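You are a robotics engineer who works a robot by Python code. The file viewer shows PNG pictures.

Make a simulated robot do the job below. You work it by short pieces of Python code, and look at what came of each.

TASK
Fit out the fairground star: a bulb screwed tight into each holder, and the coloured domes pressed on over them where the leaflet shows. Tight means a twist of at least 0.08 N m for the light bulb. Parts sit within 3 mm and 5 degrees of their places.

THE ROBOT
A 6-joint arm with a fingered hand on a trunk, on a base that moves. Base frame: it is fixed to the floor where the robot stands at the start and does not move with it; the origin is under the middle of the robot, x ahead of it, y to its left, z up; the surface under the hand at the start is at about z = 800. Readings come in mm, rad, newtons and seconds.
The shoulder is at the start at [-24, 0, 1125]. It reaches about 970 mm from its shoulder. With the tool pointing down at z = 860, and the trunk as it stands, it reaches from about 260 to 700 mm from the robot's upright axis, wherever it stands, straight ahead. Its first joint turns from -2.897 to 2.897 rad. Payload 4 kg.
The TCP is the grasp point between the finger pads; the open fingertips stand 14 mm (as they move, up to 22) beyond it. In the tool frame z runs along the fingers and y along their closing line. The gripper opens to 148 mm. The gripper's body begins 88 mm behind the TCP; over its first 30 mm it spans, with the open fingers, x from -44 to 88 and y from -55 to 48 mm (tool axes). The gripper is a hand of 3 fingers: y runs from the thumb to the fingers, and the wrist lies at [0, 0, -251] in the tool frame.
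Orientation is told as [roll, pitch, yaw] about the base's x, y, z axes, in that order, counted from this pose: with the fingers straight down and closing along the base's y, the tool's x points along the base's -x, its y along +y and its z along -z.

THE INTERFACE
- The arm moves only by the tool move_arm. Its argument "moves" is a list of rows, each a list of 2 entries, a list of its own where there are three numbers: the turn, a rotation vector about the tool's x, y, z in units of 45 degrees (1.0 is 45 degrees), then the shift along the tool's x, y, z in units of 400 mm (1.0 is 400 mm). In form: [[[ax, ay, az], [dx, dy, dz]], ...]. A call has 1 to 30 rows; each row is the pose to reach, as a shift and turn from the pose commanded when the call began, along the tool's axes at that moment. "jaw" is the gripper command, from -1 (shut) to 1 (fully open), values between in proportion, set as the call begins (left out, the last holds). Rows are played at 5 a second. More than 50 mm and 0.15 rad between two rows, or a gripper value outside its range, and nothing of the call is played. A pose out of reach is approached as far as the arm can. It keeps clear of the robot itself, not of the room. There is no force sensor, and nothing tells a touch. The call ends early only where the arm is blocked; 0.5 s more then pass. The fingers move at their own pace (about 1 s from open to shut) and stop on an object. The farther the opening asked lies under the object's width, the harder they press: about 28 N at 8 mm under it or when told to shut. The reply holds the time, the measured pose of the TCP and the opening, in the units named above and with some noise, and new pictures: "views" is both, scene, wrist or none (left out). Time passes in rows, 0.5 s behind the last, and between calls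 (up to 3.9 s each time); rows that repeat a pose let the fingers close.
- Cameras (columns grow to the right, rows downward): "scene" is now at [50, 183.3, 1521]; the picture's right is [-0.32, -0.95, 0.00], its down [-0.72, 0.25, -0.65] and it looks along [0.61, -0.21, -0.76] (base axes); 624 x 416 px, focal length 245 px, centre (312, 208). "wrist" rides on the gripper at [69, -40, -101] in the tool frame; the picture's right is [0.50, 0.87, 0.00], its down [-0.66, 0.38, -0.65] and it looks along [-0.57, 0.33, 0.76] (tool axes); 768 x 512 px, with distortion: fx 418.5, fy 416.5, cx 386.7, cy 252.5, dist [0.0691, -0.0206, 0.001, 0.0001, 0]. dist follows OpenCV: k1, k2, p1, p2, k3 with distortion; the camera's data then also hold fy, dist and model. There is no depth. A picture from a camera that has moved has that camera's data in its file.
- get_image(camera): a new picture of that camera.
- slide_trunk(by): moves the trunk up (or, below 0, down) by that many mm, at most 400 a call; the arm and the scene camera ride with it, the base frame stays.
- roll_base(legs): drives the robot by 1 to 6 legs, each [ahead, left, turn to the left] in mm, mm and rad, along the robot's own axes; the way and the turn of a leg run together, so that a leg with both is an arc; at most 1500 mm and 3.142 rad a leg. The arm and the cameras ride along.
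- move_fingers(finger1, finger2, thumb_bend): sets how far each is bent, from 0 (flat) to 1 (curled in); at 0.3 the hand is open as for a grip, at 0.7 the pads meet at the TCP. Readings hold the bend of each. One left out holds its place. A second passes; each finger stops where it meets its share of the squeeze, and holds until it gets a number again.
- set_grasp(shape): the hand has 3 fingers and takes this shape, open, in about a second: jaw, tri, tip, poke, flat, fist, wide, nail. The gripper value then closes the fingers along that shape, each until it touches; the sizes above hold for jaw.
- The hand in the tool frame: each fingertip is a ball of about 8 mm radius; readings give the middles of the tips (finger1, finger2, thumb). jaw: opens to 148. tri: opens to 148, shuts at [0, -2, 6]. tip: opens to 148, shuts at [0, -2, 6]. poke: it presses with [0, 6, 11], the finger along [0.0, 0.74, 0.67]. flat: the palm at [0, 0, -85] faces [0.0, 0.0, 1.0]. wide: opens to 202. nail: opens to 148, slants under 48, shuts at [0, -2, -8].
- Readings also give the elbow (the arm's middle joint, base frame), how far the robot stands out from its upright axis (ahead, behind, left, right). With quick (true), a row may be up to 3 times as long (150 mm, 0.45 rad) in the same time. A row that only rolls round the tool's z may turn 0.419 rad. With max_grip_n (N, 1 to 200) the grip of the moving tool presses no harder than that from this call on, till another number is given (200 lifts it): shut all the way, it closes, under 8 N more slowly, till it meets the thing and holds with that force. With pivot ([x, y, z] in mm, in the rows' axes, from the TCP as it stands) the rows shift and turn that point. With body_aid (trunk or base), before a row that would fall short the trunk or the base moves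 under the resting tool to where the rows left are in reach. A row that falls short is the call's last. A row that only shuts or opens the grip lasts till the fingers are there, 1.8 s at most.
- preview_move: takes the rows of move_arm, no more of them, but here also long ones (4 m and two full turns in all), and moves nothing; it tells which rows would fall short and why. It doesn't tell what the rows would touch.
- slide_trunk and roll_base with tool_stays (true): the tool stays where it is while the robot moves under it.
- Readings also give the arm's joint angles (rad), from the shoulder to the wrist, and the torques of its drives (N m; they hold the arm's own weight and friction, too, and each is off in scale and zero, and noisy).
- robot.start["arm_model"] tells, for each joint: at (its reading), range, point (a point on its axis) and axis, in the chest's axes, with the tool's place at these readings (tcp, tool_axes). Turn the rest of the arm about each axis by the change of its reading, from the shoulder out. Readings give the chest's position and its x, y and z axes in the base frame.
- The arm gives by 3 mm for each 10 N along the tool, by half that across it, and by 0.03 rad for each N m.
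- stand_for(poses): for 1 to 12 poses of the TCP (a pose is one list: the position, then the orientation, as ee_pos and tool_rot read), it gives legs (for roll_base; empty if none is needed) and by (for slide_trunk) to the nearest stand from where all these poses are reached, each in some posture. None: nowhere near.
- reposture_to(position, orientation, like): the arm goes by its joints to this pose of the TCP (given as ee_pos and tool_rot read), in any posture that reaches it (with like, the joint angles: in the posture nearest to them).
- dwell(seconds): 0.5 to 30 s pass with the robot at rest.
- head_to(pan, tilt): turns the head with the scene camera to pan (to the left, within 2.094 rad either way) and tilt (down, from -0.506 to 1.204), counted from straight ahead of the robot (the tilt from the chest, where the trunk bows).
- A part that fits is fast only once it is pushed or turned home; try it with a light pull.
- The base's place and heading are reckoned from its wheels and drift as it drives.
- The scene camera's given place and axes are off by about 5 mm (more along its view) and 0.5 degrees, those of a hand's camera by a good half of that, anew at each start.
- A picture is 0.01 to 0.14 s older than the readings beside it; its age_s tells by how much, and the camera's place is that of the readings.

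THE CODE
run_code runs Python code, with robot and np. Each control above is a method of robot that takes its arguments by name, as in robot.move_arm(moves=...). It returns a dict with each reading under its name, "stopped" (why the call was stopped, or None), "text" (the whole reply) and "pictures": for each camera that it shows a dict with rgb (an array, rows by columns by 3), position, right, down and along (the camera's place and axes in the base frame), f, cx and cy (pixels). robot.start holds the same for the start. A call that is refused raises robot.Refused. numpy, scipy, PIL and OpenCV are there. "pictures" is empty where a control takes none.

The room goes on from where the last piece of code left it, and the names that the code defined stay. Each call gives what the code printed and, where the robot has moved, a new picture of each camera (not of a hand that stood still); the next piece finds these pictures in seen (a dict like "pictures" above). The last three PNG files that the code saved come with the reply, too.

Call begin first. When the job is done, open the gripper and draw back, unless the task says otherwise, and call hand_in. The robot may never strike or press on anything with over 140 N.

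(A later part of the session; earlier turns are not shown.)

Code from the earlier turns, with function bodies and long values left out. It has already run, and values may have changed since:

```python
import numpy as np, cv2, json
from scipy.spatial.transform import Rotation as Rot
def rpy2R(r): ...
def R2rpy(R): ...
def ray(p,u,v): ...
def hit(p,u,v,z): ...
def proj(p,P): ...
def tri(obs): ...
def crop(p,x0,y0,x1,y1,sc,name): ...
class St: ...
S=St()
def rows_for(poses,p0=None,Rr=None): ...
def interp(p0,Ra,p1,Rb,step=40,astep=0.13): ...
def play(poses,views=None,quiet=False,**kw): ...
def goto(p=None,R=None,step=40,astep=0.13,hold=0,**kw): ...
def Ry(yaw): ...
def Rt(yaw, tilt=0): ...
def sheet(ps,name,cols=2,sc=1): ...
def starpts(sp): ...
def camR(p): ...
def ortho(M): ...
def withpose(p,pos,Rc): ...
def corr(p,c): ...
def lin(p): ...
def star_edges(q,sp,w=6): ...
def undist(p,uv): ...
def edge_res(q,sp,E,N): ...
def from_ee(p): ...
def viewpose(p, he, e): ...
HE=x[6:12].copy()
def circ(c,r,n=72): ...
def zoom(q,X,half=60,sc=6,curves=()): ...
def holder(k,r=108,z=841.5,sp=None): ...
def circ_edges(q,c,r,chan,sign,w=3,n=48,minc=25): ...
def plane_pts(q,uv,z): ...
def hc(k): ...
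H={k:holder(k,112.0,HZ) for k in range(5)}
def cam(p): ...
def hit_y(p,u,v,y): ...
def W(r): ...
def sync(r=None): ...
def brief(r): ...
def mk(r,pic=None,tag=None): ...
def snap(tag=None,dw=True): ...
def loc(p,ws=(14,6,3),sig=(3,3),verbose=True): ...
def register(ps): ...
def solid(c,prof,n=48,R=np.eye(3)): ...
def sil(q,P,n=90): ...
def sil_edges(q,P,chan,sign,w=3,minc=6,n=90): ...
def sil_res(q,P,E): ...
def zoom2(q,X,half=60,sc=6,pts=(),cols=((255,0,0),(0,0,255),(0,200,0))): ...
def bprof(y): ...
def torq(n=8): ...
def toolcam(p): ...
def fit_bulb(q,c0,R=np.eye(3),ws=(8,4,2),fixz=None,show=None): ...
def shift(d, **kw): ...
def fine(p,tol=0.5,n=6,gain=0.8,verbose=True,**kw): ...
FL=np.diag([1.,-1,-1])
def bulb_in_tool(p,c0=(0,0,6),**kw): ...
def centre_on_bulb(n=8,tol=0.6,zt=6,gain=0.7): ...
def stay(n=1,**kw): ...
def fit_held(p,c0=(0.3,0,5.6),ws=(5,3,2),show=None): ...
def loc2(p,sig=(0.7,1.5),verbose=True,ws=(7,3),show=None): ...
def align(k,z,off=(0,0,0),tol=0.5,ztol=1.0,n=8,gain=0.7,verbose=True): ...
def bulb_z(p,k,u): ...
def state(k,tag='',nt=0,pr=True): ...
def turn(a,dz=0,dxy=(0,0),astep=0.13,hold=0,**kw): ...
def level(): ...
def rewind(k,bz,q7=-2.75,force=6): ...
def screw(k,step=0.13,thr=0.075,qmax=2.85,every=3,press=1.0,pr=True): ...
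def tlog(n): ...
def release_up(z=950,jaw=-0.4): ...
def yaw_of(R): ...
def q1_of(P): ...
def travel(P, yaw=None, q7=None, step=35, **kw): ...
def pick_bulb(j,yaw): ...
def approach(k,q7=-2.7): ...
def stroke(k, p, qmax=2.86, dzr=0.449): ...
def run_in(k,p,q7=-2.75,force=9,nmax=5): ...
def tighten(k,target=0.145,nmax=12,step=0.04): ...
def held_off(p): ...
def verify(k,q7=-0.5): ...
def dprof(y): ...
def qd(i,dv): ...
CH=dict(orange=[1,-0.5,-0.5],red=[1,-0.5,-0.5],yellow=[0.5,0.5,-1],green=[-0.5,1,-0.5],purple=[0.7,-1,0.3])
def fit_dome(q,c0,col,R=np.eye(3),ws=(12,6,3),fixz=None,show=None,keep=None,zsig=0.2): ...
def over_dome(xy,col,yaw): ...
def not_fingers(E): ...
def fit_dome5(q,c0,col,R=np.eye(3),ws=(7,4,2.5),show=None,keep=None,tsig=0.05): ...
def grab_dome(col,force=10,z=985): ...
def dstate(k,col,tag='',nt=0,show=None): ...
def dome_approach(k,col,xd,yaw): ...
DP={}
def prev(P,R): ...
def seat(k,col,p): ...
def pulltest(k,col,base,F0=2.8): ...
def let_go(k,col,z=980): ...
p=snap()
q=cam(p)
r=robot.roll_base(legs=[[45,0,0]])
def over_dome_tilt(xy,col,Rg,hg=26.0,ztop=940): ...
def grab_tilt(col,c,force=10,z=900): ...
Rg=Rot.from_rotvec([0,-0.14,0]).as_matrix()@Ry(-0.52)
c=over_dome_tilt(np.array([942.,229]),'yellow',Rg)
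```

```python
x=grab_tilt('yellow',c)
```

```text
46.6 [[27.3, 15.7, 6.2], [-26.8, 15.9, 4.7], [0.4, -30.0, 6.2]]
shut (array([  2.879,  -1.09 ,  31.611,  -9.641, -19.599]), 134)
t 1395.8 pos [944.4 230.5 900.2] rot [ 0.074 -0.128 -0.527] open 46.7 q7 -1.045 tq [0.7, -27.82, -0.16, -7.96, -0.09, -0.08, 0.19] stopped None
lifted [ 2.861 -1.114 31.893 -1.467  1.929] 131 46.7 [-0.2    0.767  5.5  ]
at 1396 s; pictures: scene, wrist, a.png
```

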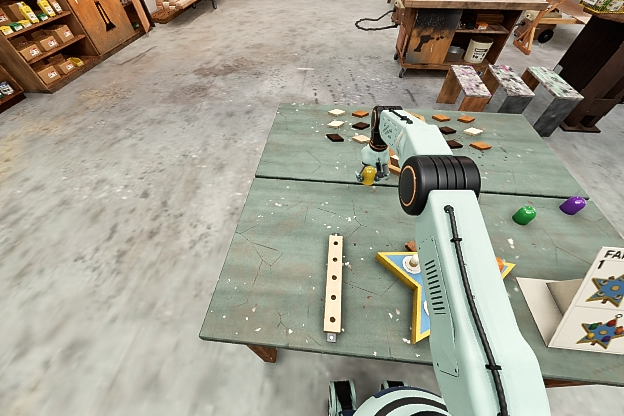

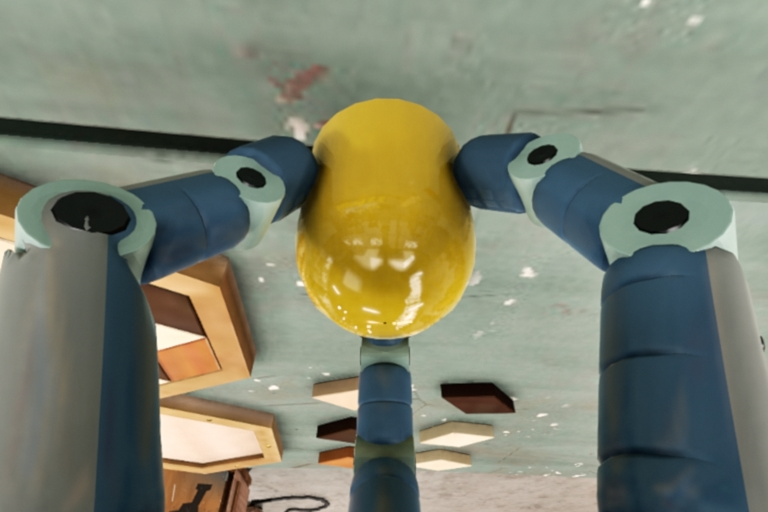

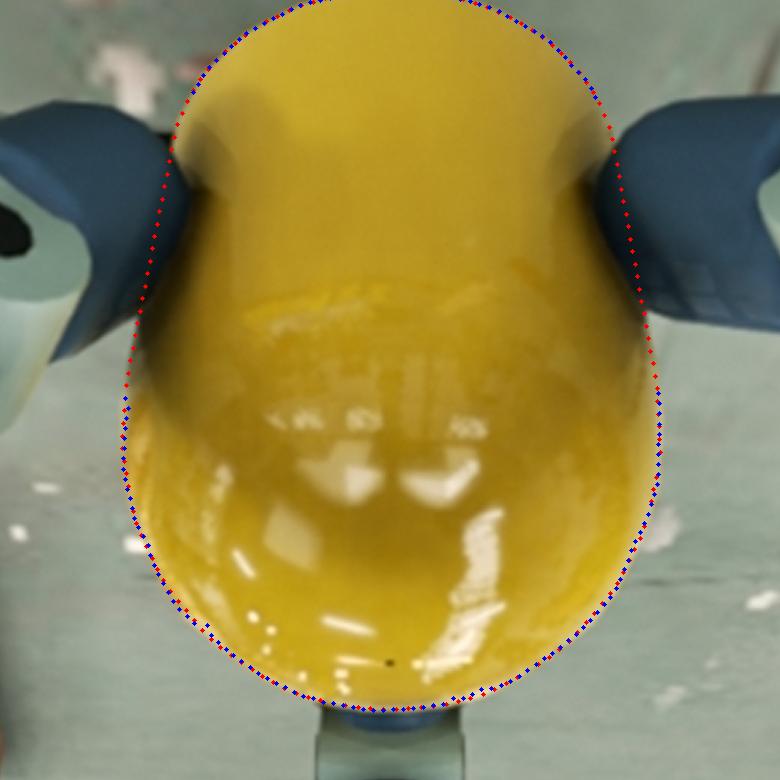

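```python
S.xd=x.copy(); Rg=W(S.last)[1].copy()
sync(); goto([900,229,960],Rg,step=20,quiet=True); goto([700,229,990],Rg,step=30)
r=robot.roll_base(legs=[[-130,-100,0]]); S.last=r; sync(); print(r['stopped'],r['robot x, y, heading']); brief(r)
goto([500,50,990],Rg,step=25); a=snap()
goto([470,100,990],Rg,step=25); b=snap()
register([a,b])
```

```text
t 1399.4 pos [698.8 226.3 991.4] rot [ 0.074 -0.127 -0.526] open 46.9 q7 -1.052 tq [0.52, -16.66, -0.25, -6.55, -0.11, -0.09, 0.21] stopped None
None [107.3, 130.2, 0.003]
t 1401.3 pos [570.9 123.7 989.7] rot [ 0.074 -0.127 -0.526] open 46.9 q7 -1.052 tq [0.37, -17.59, -0.06, -6.54, -0.07, -0.09, 0.2] stopped None
t 1403.4 pos [500.6  52.7 990.5] rot [ 0.074 -0.125 -0.526] open 46.9 q7 -1.325 tq [1.07, -13.7, 0.2, -6.24, -0.08, -0.08, 0.21] stopped None
t 1404.9 pos [470.2 100.3 989.9] rot [ 0.073 -0.128 -0.528] open 46.9 q7 -1.152 tq [1.22, -12.37, -0.25, -5.71, -0.09, -0.1, 0.18] stopped None
loc [ 2.507 -1.036  0.068  1.074  0.92   0.404] n 49 edges [1, 2, 3, 6, 7, 9] res 0.05
loc [ 2.291  0.491  0.047 -1.449  2.02  -0.689] n 55 edges [1, 2, 3, 4, 5, 6, 7, 9] res 0.06
registered -0.00014247021952853972 [ 1.714 -3.071 -0.051]
at 1405 s; pictures: scene, wrist
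```

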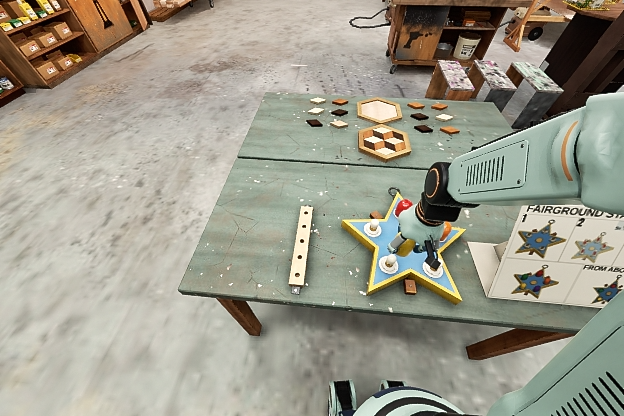

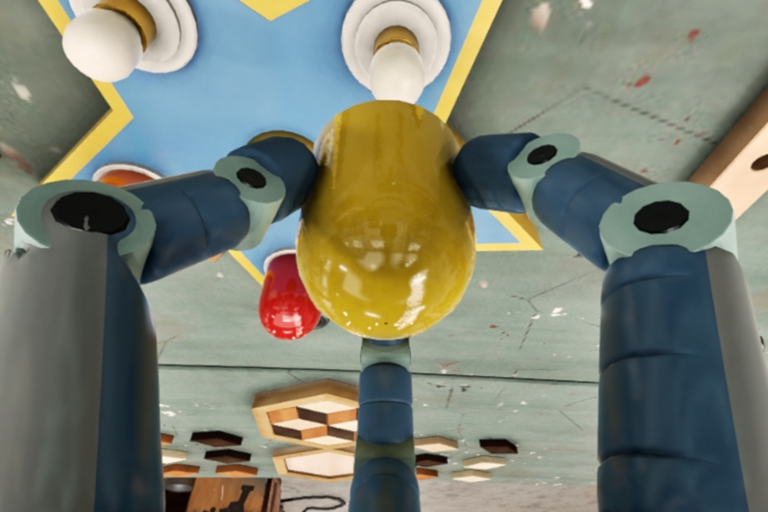

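```python
def dstate(k,col,tag='',nt=0,show=None):
    t7=torq(nt)[0] if nt else np.array(S.last['joint torques'])
    p=snap(dw=False); loc2(p,verbose=False)
    x,n=fit_dome5(toolcam(p),S.xd[:3],col,R=S.Rd,keep=not_fingers,show=show,ws=(6,4,2.5))
    rim=p['true']+p['Rtrue']@x[:3]; ax=p['Rtrue']@Rot.from_rotvec([x[3]/1000,x[4]/1000,0]).as_matrix()@S.Rd@[0,0,1]
    p['rim']=rim; p['x']=x; p['t']=t7; p['ax']=ax; o=np.r_[H[k][:2],0]
    print(tag,'cmd',(S.p-o).round(1),'true',(p['true']-o).round(1),'inhand',x.round(1),n,'rim',(rim-o).round(1),'tilt',np.degrees(ax[:2]).round(1),'op',S.last['opening'],'tq',t7[[0,1,3,4,5]].round(1))
    return p
def align3(k,zrim,off,tol=0.5,ztol=1.0,n=8,gain=0.7):
    log=[]
    for i in range(n):
        p=snap(dw=False); loc2(p,verbose=False)
        d=np.r_[H[k][:2],zrim]-(p['true']+p['Rtrue']@off[:3]); log.append((-d).round(1).tolist())
        if np.linalg.norm(d[:2])<tol and abs(d[2])<ztol: break
        if i<n-1: shift(d*gain)
    print('align',log); sync(); return p
def dome_down(k,col):
    sync(); goto(np.r_[H[k][:2],925]-S.R@S.xd[:3],step=15,quiet=True)
    p=dstate(k,col); S.xd=p['x'].copy()
    align3(k,910,S.xd,tol=1.5,ztol=3,n=3)
    sync(); goto(S.p+[0,0,-40],step=7,quiet=True)
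    align3(k,863,S.xd,tol=0.8,ztol=1.5,n=4); dstate(k,col)
    align3(k,855,S.xd,tol=0.55,ztol=1.0,n=8); return dstate(k,col,show='a.png')
p=dome_down(2,'yellow')
```

```text
cmd [ -1.7  -0.5 957. ] true [ -3.8   1.1 958.8] inhand [  2.3  -0.8  31.6  -8.9 -18.3] 114 rim [ -1.6   1.6 927.2] tilt [-1.1  0. ] op 46.9 tq [  1.2 -13.1  -5.6  -0.1  -0.2]
align [[-1.6, 1.6, 17.2], [1.5, 0.5, 4.1], [-0.0, 0.6, 1.2]]
align [[-0.2, 0.4, 8.5], [0.8, 0.4, 2.0], [-0.3, 0.4, 0.2]]
 cmd [ -0.9   0.1 894.3] true [ -2.5  -0.  894.8] inhand [ 2.6 -0.6 32.3 -6.8 11.8] 90 rim [ -0.3   0.7 862.4] tilt [ 0.5 -0.7] op 46.9 tq [  1.1 -15.2  -4.4  -0.2  -0.1]
align [[-0.3, 0.4, 8.2], [-0.4, 0.5, 2.2], [-1.5, 0.5, 1.3], [-0.1, -0.5, 0.4]]
 cmd [ -0.5  -1.9 887. ] true [ -2.3  -1.  887. ] inhand [ 2.7 -0.8 32.4  4.1 19.3] 92 rim [ -0.3  -0.4 854.6] tilt [ 1.2 -0.4] op 46.9 tq [  0.6 -15.5  -4.2  -0.   -0.2]
at 1412 s; pictures: scene, wrist, a.png
```

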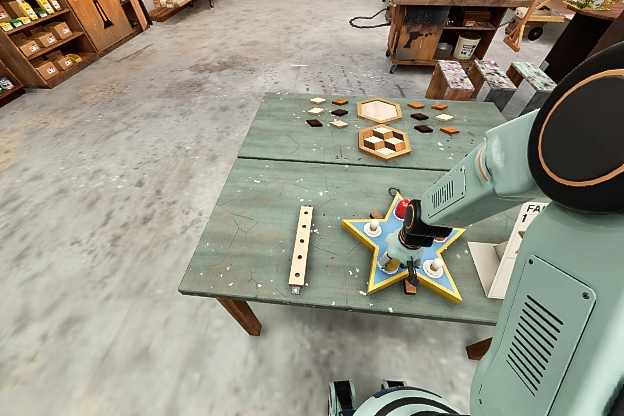

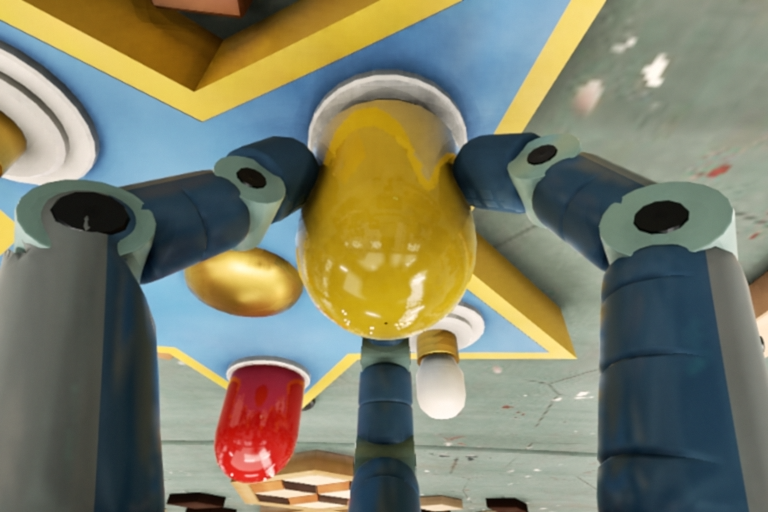

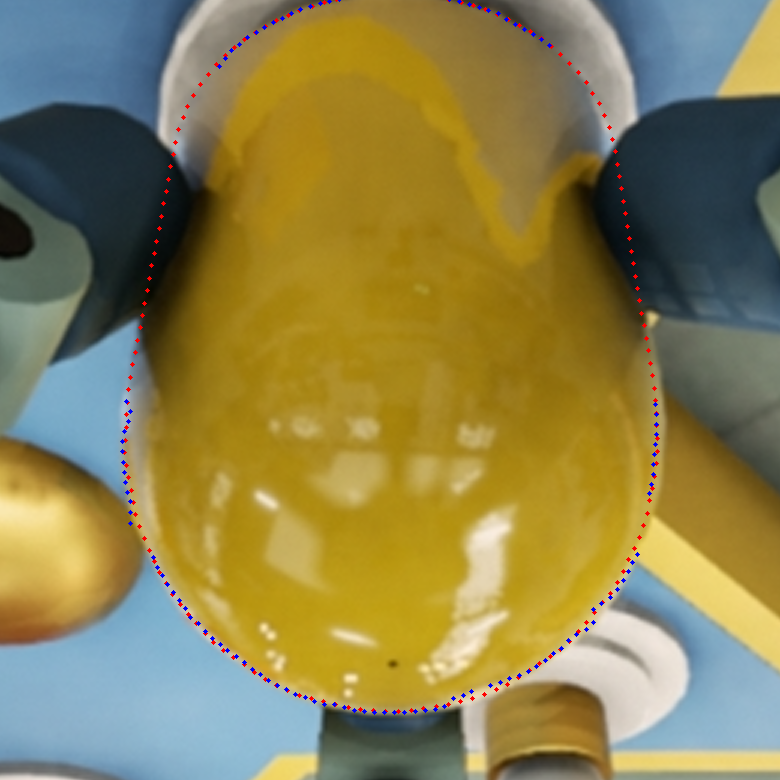

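```python
def press(k,col,p,depth=5.5):
    bs=[]; g=False
    for i in range(18):
        off=p['rim'][:2]-H[k][:2]
        goto(S.p+np.r_[-0.4*off if np.linalg.norm(off)>0.6 and p['rim'][2]>847 else [0,0],-1.5],quiet=True); p=dstate(k,col,show='a.png',nt=2)
        if p['rim'][2]>847: bs.append(p['t'][1])
        d=p['true'][2]-S.p[2]
        if d>2.5 and not g:
            if p['rim'][2]>847.5: print('NOT DOWN'); break
            stay(3,jaw=-1,max_grip_n=14); g=True
        if d>depth: break
    return p,np.mean(bs)
p,base=press(2,'yellow',p); print(base)
```

```text
cmd [ -0.5  -1.9 885.5] true [ -1.3  -1.  885. ] inhand [ 2.7 -0.8 32.4  4.4 21.5] 101 rim [  0.7  -0.4 852.6] tilt [ 1.3 -0.4] op 46.9 tq [  0.7 -15.7  -4.2  -0.1  -0.2]
 cmd [ -0.8  -1.7 884. ] true [ -0.7  -0.5 883.4] inhand [ 2.7 -0.9 32.3  2.6 16.7] 109 rim [  1.3   0.1 851. ] tilt [ 1.  -0.4] op 46.9 tq [  0.6 -15.6  -4.4  -0.1  -0.1]
 cmd [ -1.3  -1.7 882.5] true [ -1.6  -0.5 882.3] inhand [ 2.7 -0.9 32.3  3.5 18.3] 100 rim [  0.3   0.1 850. ] tilt [ 1.1 -0.4] op 46.9 tq [  0.6 -15.5  -4.1  -0.1  -0.1]
 cmd [ -1.3  -1.7 881. ] true [ -1.7  -1.4 880.6] inhand [ 2.6 -0.9 32.2  3.7 11.7] 98 rim [  0.3  -0.9 848.3] tilt [ 0.8 -0.2] op 46.9 tq [  0.4 -15.8  -4.4  -0.1  -0.2]
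 cmd [ -1.5  -1.4 879.5] true [ -1.7  -0.4 879.5] inhand [ 2.5 -0.8 32.3  0.6 12.2] 106 rim [  0.5   0.1 847.2] tilt [ 0.7 -0.3] op 46.9 tq [  0.5 -15.9  -4.4  -0.1  -0.2]
 cmd [ -1.5  -1.4 878. ] true [ -1.7  -0.4 877.8] inhand [ 2.5 -0.8 32.2  4.  16.2] 107 rim [  0.3   0.1 845.5] tilt [ 1.  -0.3] op 46.9 tq [  0.7 -15.3  -4.1  -0.1  -0.1]
 cmd [ -1.5  -1.4 876.5] true [ -1.4  -0.1 877.1] inhand [ 2.6 -1.3 31.8  8.3 24.7] 107 rim [  0.3  -0.  845.2] tilt [ 1.6 -0.3] op 47.4 tq [ -0.6 -13.9  -3.1   0.    0.2]
 cmd [ -1.5  -1.4 875. ] true [ -1.6  -0.4 876.9] inhand [ 2.6 -1.  31.6  9.4 26. ] 107 rim [  0.3   0.  845.2] tilt [ 1.7 -0.3] op 47.3 tq [  0.4 -13.3  -2.2  -0.    0.5]
 cmd [ -1.5  -1.4 873.5] true [ -1.6  -0.5 876.5] inhand [ 2.6 -0.9 31.2  7.4 25.3] 116 rim [  0.3  -0.  845.2] tilt [ 1.5 -0.4] op 47.5 tq [  0.5 -11.6  -2.4  -0.    0.1]
 cmd [ -1.5  -1.4 872. ] true [ -1.5  -0.5 876.2] inhand [ 2.5 -0.9 30.8  3.7 15.9] 107 rim [  0.4  -0.  845.3] tilt [ 1.  -0.3] op 47.7 tq [  0.6 -11.9  -2.4  -0.1   0.1]
 cmd [ -1.5  -1.4 870.5] true [ -1.6  -0.5 876. ] inhand [ 2.5 -0.8 30.7  4.  21.2] 114 rim [  0.4   0.  845.2] tilt [ 1.2 -0.4] op 47.7 tq [  0.6 -10.8  -2.   -0.1   0.2]
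 cmd [ -1.5  -1.4 869. ] true [ -1.6  -0.6 875.5] inhand [ 2.5 -0.7 30.   4.9 15.7] 107 rim [  0.3  -0.  845.4] tilt [ 0.9 -0.2] op 47.5 tq [ 0.9 -8.1 -1.3 -0.1  0.3]
-15.691999999999998
at 1430 s; pictures: scene, wrist, a.png
```

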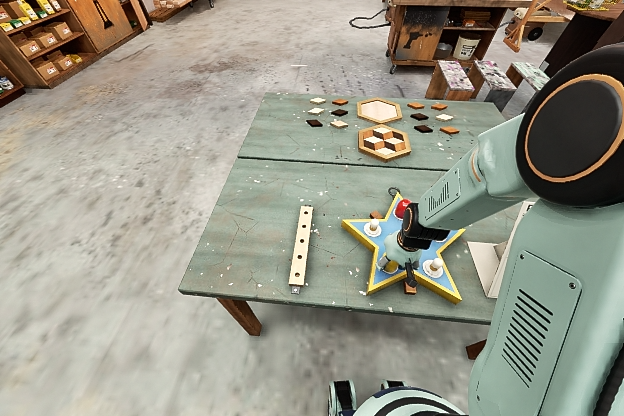

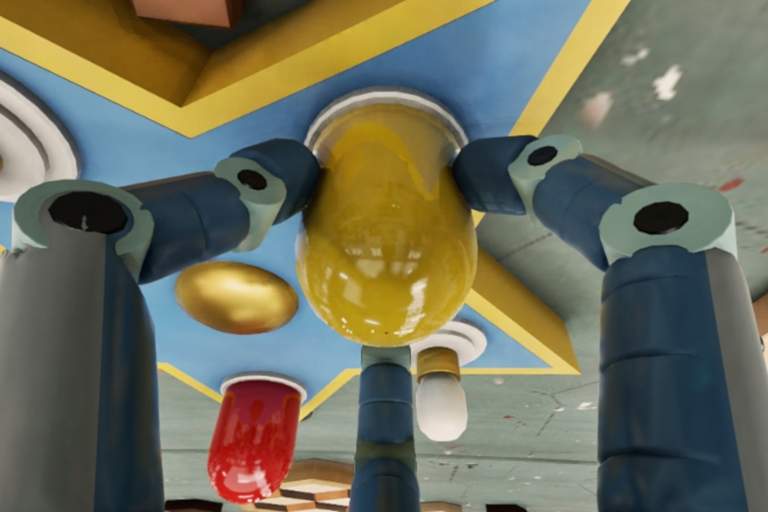

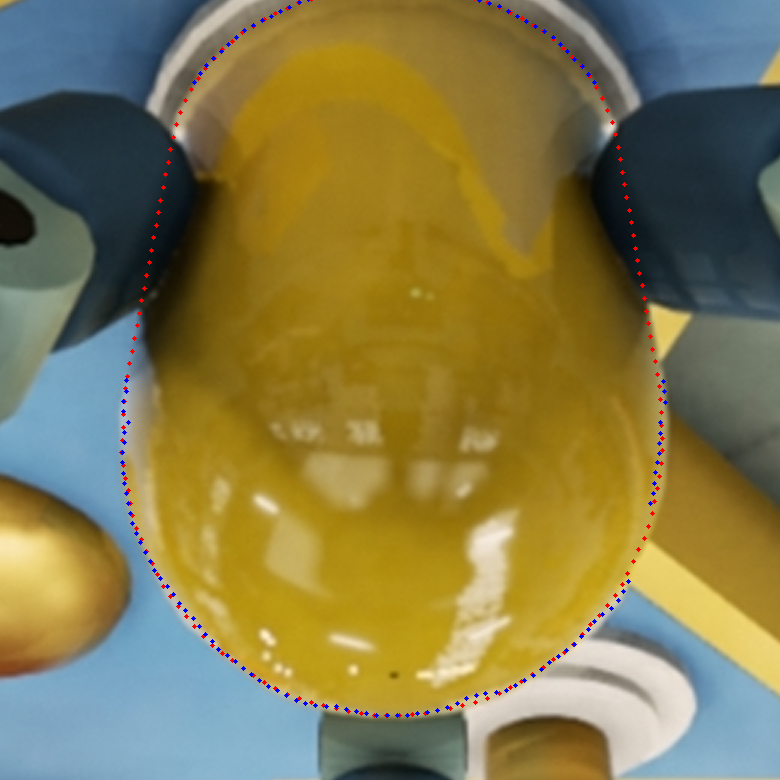

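```python
ok=pulltest(2,'yellow',base,F0=3.5); print(ok)
```

```text
cmd [ -1.5  -1.4 869. ] true [ -1.6  -0.6 875.5] inhand [ 2.5 -0.8 30.1  7.3 20.3] 110 rim [  0.3  -0.  845.3] tilt [ 1.2 -0.2] op 47.5 tq [ 0.9 -8.1 -1.2 -0.1  0.3]
pull cmd [ -1.5  -1.4 874.7] true [ -1.5  -0.4 876.4] inhand [ 2.6 -1.1 31.1  7.4 24.6] 112 rim [  0.3  -0.  845.2] tilt [ 1.6 -0.3] op 47.6 tq [  0.2 -13.4  -3.2  -0.1   0. ]
   F -5.9
pull cmd [ -1.5  -1.4 875.4] true [ -1.6  -0.4 876.5] inhand [ 2.5 -1.  31.4 10.9 27.6] 102 rim [  0.3  -0.  845.1] tilt [ 1.8 -0.3] op 47.5 tq [  0.9 -14.   -2.3  -0.1   0.5]
   F -4.0
pull cmd [ -1.5  -1.4 876.1] true [ -1.5  -0.4 876.6] inhand [ 2.6 -1.  31.3  8.3 22.1] 107 rim [  0.3  -0.  845.2] tilt [ 1.5 -0.2] op 47.5 tq [  0.9 -14.4  -3.2  -0.1   0.1]
   F -3.0
pull cmd [ -1.5  -1.4 876.8] true [ -1.7  -0.9 876.8] inhand [ 2.6 -0.5 31.5  8.5 24.8] 110 rim [  0.3  -0.  845.2] tilt [ 1.7 -0.3] op 47.3 tq [  1.9 -14.5  -2.8  -0.2   0.4]
   F -2.1
pull cmd [ -1.5  -1.4 877.5] true [ -1.7  -0.7 876.9] inhand [ 2.6 -0.7 31.5  5.2 18.4] 109 rim [  0.3   0.  845.4] tilt [ 1.2 -0.3] op 46.9 tq [  1.5 -15.4  -3.8  -0.1  -0.1]
   F 0.2
pull cmd [ -1.5  -1.4 878.2] true [ -1.9  -0.7 877.1] inhand [ 2.4 -0.6 32.   7.7 26. ] 107 rim [  0.3   0.  845.1] tilt [ 1.7 -0.4] op 47.0 tq [  0.9 -16.2  -3.   -0.1   0.4]
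   F 1.0
pull cmd [ -1.5  -1.4 878.9] true [ -1.8  -0.3 877.3] inhand [ 2.4 -1.  32.1  8.6 27.7] 107 rim [  0.3  -0.  845.1] tilt [ 1.8 -0.3] op 47.1 tq [ -0.6 -17.   -4.4  -0.    0.1]
   F 2.2
pull cmd [ -1.5  -1.4 879.6] true [ -1.6  -0.1 877.5] inhand [ 2.5 -1.3 32.2  6.3 26.3] 111 rim [  0.2   0.  845.2] tilt [ 1.7 -0.4] op 46.6 tq [ -1.1 -17.5  -4.8   0.1  -0. ]
   F 5.4
final cmd [ -1.5  -1.4 877.1] true [ -1.8  -0.2 877. ] inhand [ 2.3 -1.1 31.6  6.  18.3] 110 rim [  0.3  -0.  845.3] tilt [ 1.2 -0.2] op 46.5 tq [ -0.9 -15.4  -2.4  -0.    0.6]
True
at 1451 s; pictures: scene, wrist
```

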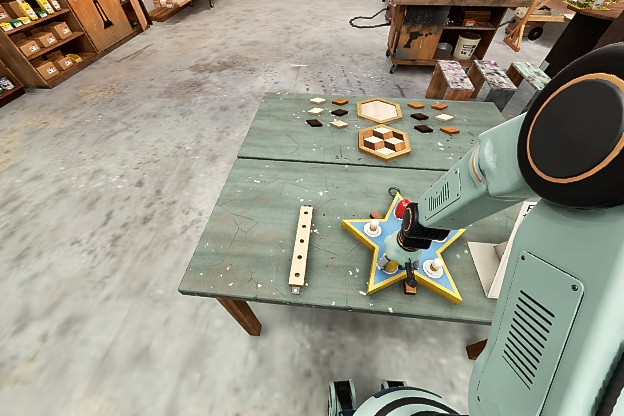

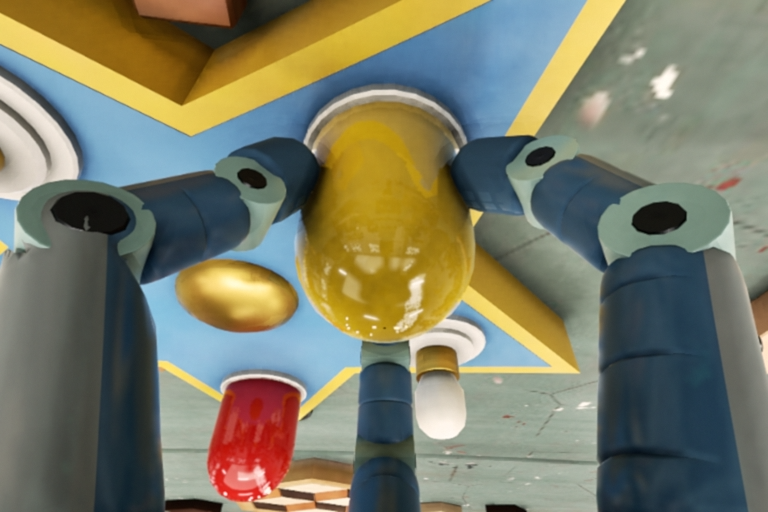

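```python
goto(S.p+[0,-0.7,0],quiet=True)
let_go(2,'yellow',z=1000)
sync(); goto([540,110,1170],Ry(-0.52),step=30,jaw=1)
r=robot.roll_base(legs=[[0,-400,0]]); S.last=r; sync(); print(r['stopped'],r['robot x, y, heading']); brief(r)
r=robot.head_to(pan=-0.35,tilt=0.95); S.last=r
travel([480,-100,1170],yaw=-2.6); p=snap()
```

```text
left at [  0.32  -0.   845.28] [ 5.6 25.3] 103
t 1459.2 pos [ 479.7  105.3 1000.4] rot [ 0.073 -0.128 -0.527] open 71.8 q7 -1.131 tq [-0.13, -12.09, 0.28, -6.35, -0.15, -0.01, 0.21] stopped None
t 1461.0 pos [ 541.   110.7 1173.5] rot [-0.001 -0.003 -0.523] open 147.7 q7 -1.08 tq [1.38, -14.43, 0.47, -7.64, -0.04, 0.03, 0.22] stopped None
None [101.0, -268.9, -0.002]
t 1465.3 pos [ 539.4 -288.7 1171.7] rot [-0.001 -0.003 -0.525] open 147.7 q7 -1.08 tq [0.79, -14.48, 0.2, -7.26, -0.11, 0.04, 0.12] stopped None
t 1470.5 pos [ 479.7 -100.1 1170.1] rot [ 0.002  0.002 -2.598] open 147.7 q7 1.497 tq [0.33, -13.83, 0.48, -7.68, 0.03, -0.09, 0.12] stopped None
at 1471 s; pictures: scene, wrist, a.png
```

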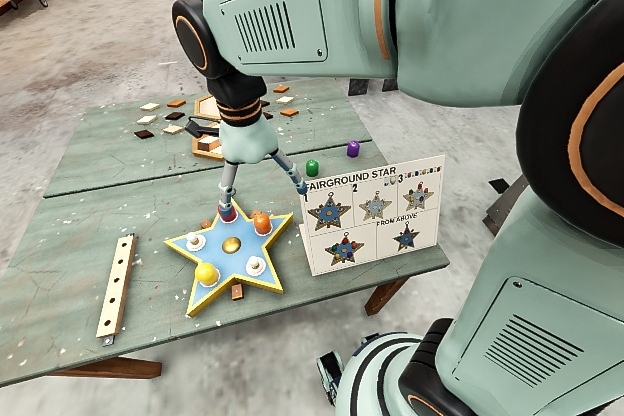

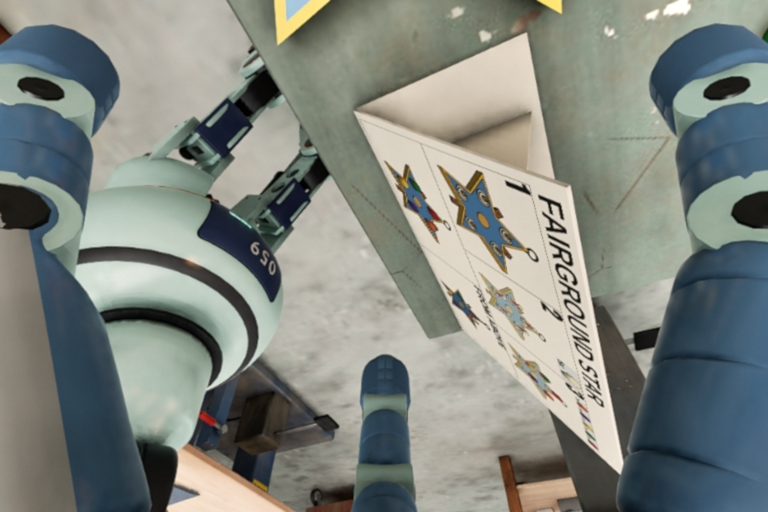

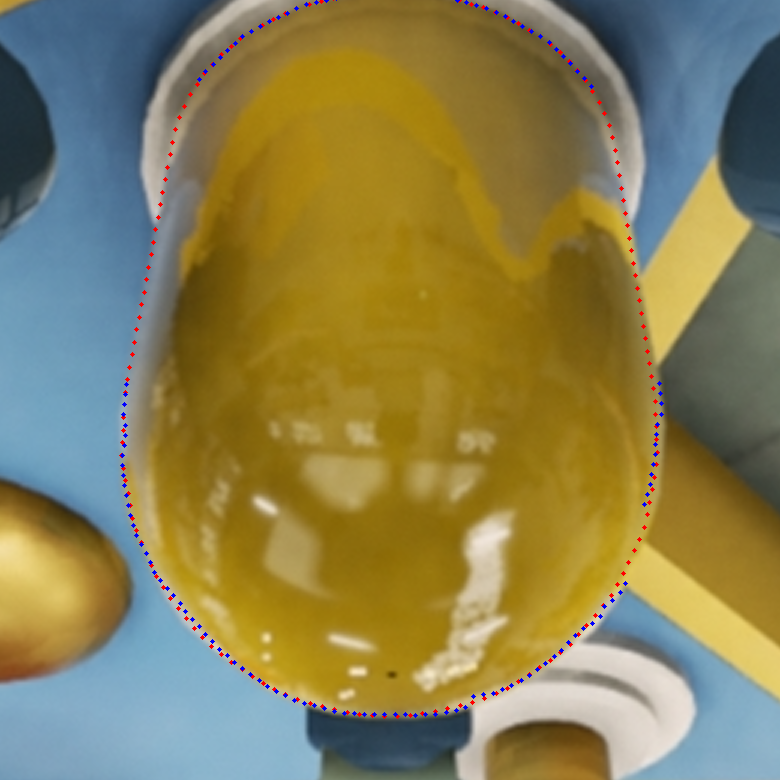

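```python
pl=p; sc4=seen['scene']
travel([480,0,1100],yaw=0.0); a=snap()
travel([560,100,1060],yaw=-1.6); b=snap()
register([a,b])
# bring the earlier picture into the new frame
pl2=dict(pl); pl2['ee'],pl2['R']=W(pl['r']); q=cam(pl2)
print('edge',hit(q,228,0,801.5),hit(q,330,175,801.5),hit(q,430,338,801.5))
print('leaflet base',hit(q,356,110,802),hit(q,527,33,802))
sw=withpose(sc4,S.TR@sc4['position']+S.Tt,S.TR@camR(sc4))
print('top corners',tri([(q,570,184),(sw,303,179)]),tri([(q,620,472),(sw,445,154.5)]))
print('leg foot',hit(sw,368,316,0),hit(sw,376,314,0),hit(sw,364,306,0))
print('domes',hit(sw,313,168,832),hit(sw,353,149,832))
print('base',S.TR@np.r_[S.last['robot x, y, heading'][:2],0]+S.Tt)
```

```text
t 1475.8 pos [ 481.4    0.2 1100.2] rot [-0.003  0.005 -0.002] open 147.7 q7 -0.897 tq [-0.06, -16.84, 0.19, -7.2, -0.09, 0.03, 0.15] stopped None
t 1479.7 pos [ 561.1   99.4 1060.9] rot [ 0.001  0.003 -1.601] open 147.7 q7 0.745 tq [-1.73, -22.9, -0.22, -7.07, -0.15, -0.06, 0.16] stopped None
loc [ 0.685  2.782 -0.51   0.177 -0.184  0.838] n 146 edges [0, 1, 2, 3, 4, 5, 6, 7, 8, 9] res 0.07
loc [ 0.01   2.384  0.471  0.352 -1.327  1.342] n 118 edges [0, 1, 4, 5, 6, 7, 8, 9] res 0.05
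registered 0.0010899278810404555 [ 2.119 -1.055 -0.07 ]
edge [345.211 -32.771 801.5  ] [ 323.916 -236.408  801.5  ] [ 294.69  -600.559  801.5  ]
leaflet base [ 396.933 -180.508  802.   ] [ 587.346 -197.173  802.   ]
top corners (array([ 551.958, -207.039, 1050.368]), [array([6. , 4.4]), array([-0.8,  1.5])]) (array([ 503.774, -600.737, 1061.215]), [array([-2.4, -2. ]), array([ 0.2, -1. ])])
leg foot [ 338.26  -500.802    0.   ] [ 332.177 -549.596    0.   ] [ 395.829 -504.292    0.   ]
domes [ 789.075 -323.331  832.   ] [ 836.038 -517.278  832.   ]
base [ 104.022 -269.714   -0.07 ]
at 1480 s; pictures: scene, wrist
```

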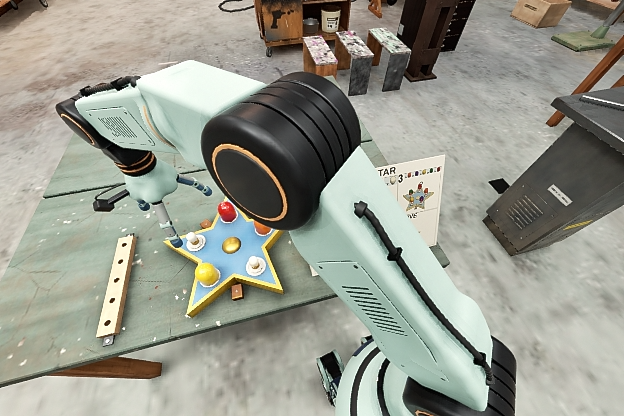

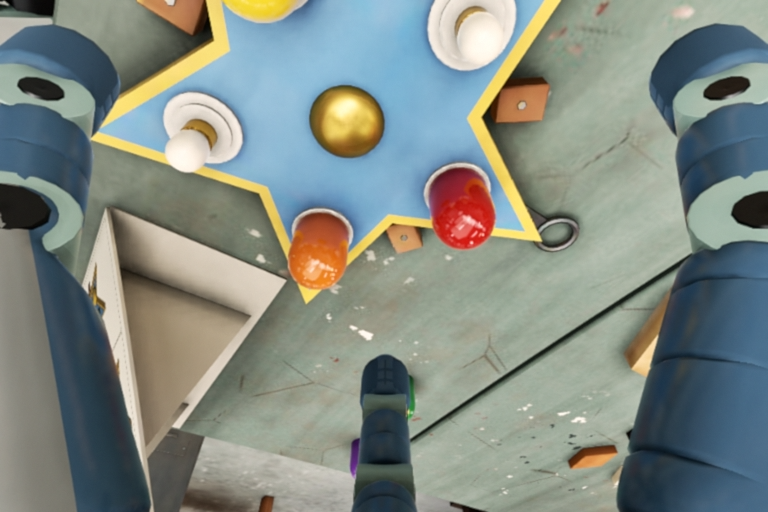

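```python
r=robot.roll_base(legs=[[78,0,0]]); S.last=r; sync(); print(r['stopped'],r['robot x, y, heading']); brief(r)
travel([560,100,1040],yaw=-1.6); a=snap(); register([a])
travel([730,-60,1040],yaw=-1.3)
travel([750,-260,1020],yaw=-1.3); p=snap(); q=cam(p); print(S.last['elbow'])
for col,X in (('green',[800,-325]),('purple',[850,-520])): print(col,proj(q,[*X,832]))
```

```text
None [184.9, -267.8, 0.005]
t 1481.6 pos [ 642.8  102.5 1061.5] rot [ 0.002  0.003 -1.6  ] open 147.7 q7 0.744 tq [-0.94, -22.51, 0.16, -7.05, -0.05, -0.05, 0.19] stopped None
t 1482.7 pos [ 558.5   98.3 1041. ] rot [ 0.004  0.003 -1.6  ] open 147.7 q7 0.862 tq [-0.64, -19.31, -0.03, -6.95, -0.08, 0.05, 0.18] stopped None
loc [ 0.548  1.127 -0.408  0.032 -0.192  1.959] n 115 edges [0, 1, 4, 5, 6, 7, 8, 9] res 0.05
registered 0.0019590529980684796 [ 2.863 -1.018 -0.479]
t 1485.1 pos [ 732.9  -58.7 1038.9] rot [-0.003 -0.001 -1.296] open 147.7 q7 0.115 tq [-1.33, -23.14, 0.21, -7.44, -0.18, -0.05, 0.22] stopped None
t 1486.9 pos [ 745.6 -259.2 1018. ] rot [-0.     0.002 -1.305] open 147.7 q7 -0.246 tq [0.1, -21.64, -0.05, -7.25, -0.18, 0.0, 0.21] stopped None
[416.5, -264.4, 1398.8]
green [[374.125 169.051]]
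purple [[277.196 316.847]]
at 1487 s; pictures: scene, wrist
```

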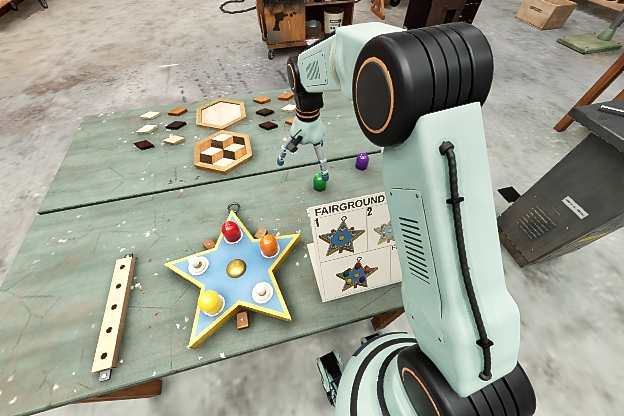

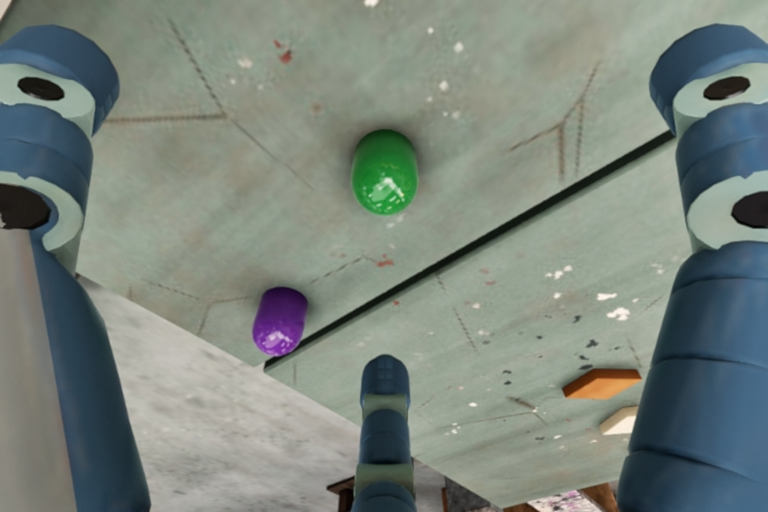

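```python
for col,uv in (('green',(385,171)),('purple',(280,321))):
    X=hit(q,*uv,832); c,n=fit_dome(q,[*X[:2],801.8],col,fixz=801.8,ws=(12,6,3),zsig=0.05); DP[col]=c[:2]; print(col,c,n)
S.Rd=FL
c=over_dome(DP['green'],'green',-0.6); print(S.last['elbow'])
```

```text
green [ 812.68  -326.658  795.911] 160
purple [ 858.816 -528.48   801.791] 95
t 1489.2 pos [ 814.2 -326.7  952.7] rot [-0.002 -0.004 -0.597] open 71.3 q7 -1.065 tq [0.39, -25.68, -0.28, -6.86, -0.22, -0.04, 0.2] stopped None
seen [ 811.94 -324.42  800.36] 143
fine [[0.3, -2.3, 14.3], [-0.6, -0.2, 3.1], [1.8, -0.9, 0.0]] err [-0.2  0.4  0.6] [-0.002 -0.004 -0.597]
[-0.2   0.71 35.98] 101 [ 811.6 -325.1  836.4] [-0.002 -0.004 -0.597]
[-0.82 -0.2  34.7 ] 88 [ 811.3 -323.9  835.3] [-0.002 -0.004 -0.597]
[ 0.1  -0.54 33.55] 93 [ 812.  -324.6  834. ] [-0.002 -0.004 -0.597]
[509.0, -297.9, 1260.9]
at 1497 s; pictures: scene, wrist, a.png
```

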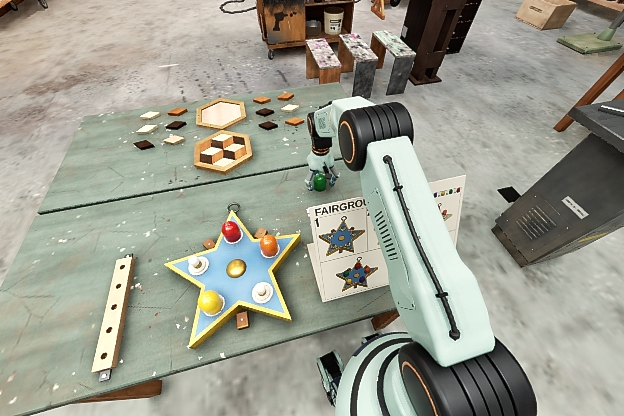

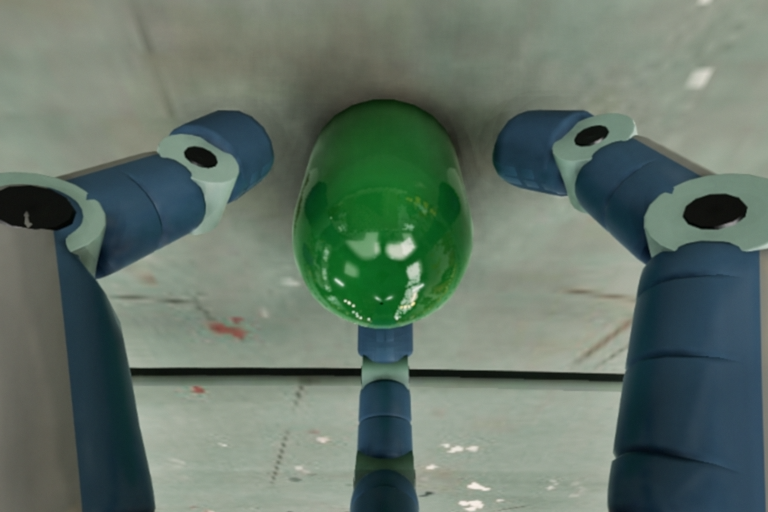

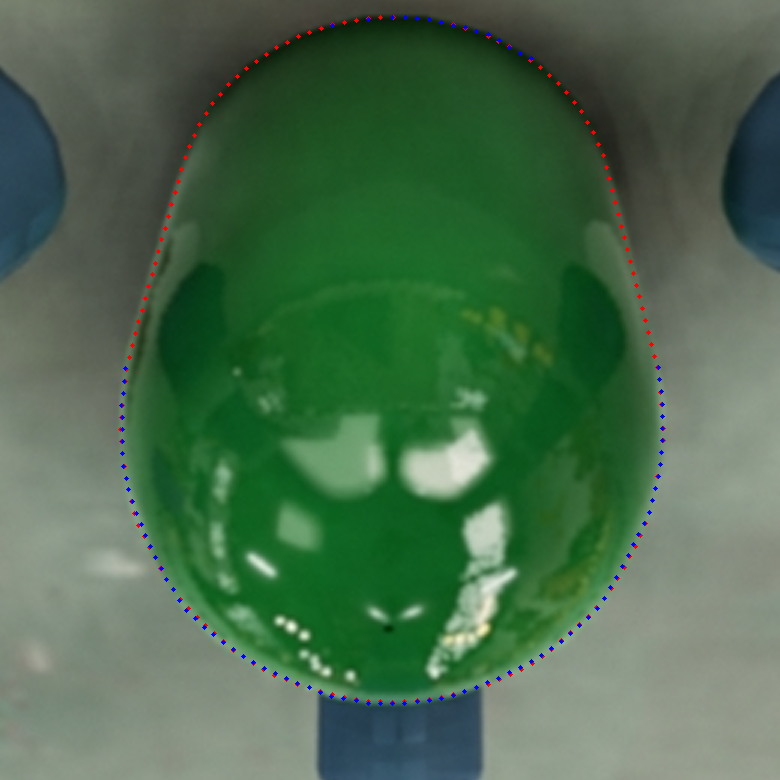

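```python
CH['green']=[-0.3,0.3,-1]
xd=grab_dome('green',z=1000)
assert np.linalg.norm(xd[:2])<2.5 and abs(xd[2]-34)<3 and np.abs(xd[3:]).max()<60
S.xd=xd.copy(); S.Rd=FL
travel([770,-100,1000],yaw=-0.6)
travel([*H[1][:2],995],yaw=-0.9); level()
p=dome_down(1,'green')
```

```text
before (array([ 0.015, -0.289, 34.963,  2.486, 12.982]), 135)
47.3 [[26.9, 15.2, 6.1], [-25.9, 15.6, 4.7], [-0.6, -31.3, 5.2]]
shut (array([-0.064,  0.347, 34.197, -8.087,  3.747]), 107)
t 1505.2 pos [ 811.2 -325.5  999.5] rot [-0.005  0.002 -0.598] open 47.2 q7 -1.061 tq [0.84, -25.03, -0.24, -7.3, -0.11, 0.16, 0.16] stopped None
lifted [-0.215  0.321 33.977 -5.401  1.698] 117 47.2 [-0.233 -0.1    5.667]
t 1507.5 pos [ 772.4  -99.2 1000. ] rot [ 0.004 -0.004 -0.599] open 47.5 q7 -0.674 tq [0.07, -24.87, 0.2, -7.09, 0.02, -0.09, 0.17] stopped None
t 1509.7 pos [607.3 135.8 997.5] rot [-0.003  0.002 -0.901] open 47.5 q7 0.136 tq [-1.2, -22.53, 0.18, -7.46, -0.01, -0.04, 0.18] stopped None
 cmd [ -0.4  -0.  959. ] true [ -0.4  -1.8 958.1] inhand [-0.3  0.4 34.7 15.4 14.5] 102 rim [  0.2  -1.9 923.5] tilt [ 1.1 -0. ] op 46.9 tq [ -2.3 -23.3  -6.8  -0.2  -0.1]
align [[0.2, -1.9, 13.5], [0.4, -0.5, 4.6], [-0.6, 0.0, 1.0]]
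align [[-0.4, -0.9, 7.3], [0.5, 0.2, 1.9], [0.4, 0.2, 0.9]]
 cmd [ -0.7   1.1 897.1] true [ -0.2   0.3 898.5] inhand [-0.2  0.3 34.5  5.8 14.4] 106 rim [  0.2   0.2 864. ] tilt [ 0.6 -0.3] op 46.8 tq [ -1.6 -24.6  -7.   -0.1   0.1]
align [[0.4, 0.2, 8.9], [-0.8, -0.1, 2.9], [-0.9, 0.1, 0.5], [0.1, -0.2, 1.5], [0.2, -0.2, 0.3]]
 cmd [  0.1  -0.4 890. ] true [ -0.4  -0.2 889.9] inhand [-0.1  0.2 34.4  6.1 12.8] 102 rim [ -0.1  -0.2 855.5] tilt [ 0.6 -0.2] op 46.8 tq [ -1.  -24.1  -7.   -0.1  -0.1]
at 1517 s; pictures: scene, wrist, a.png
```

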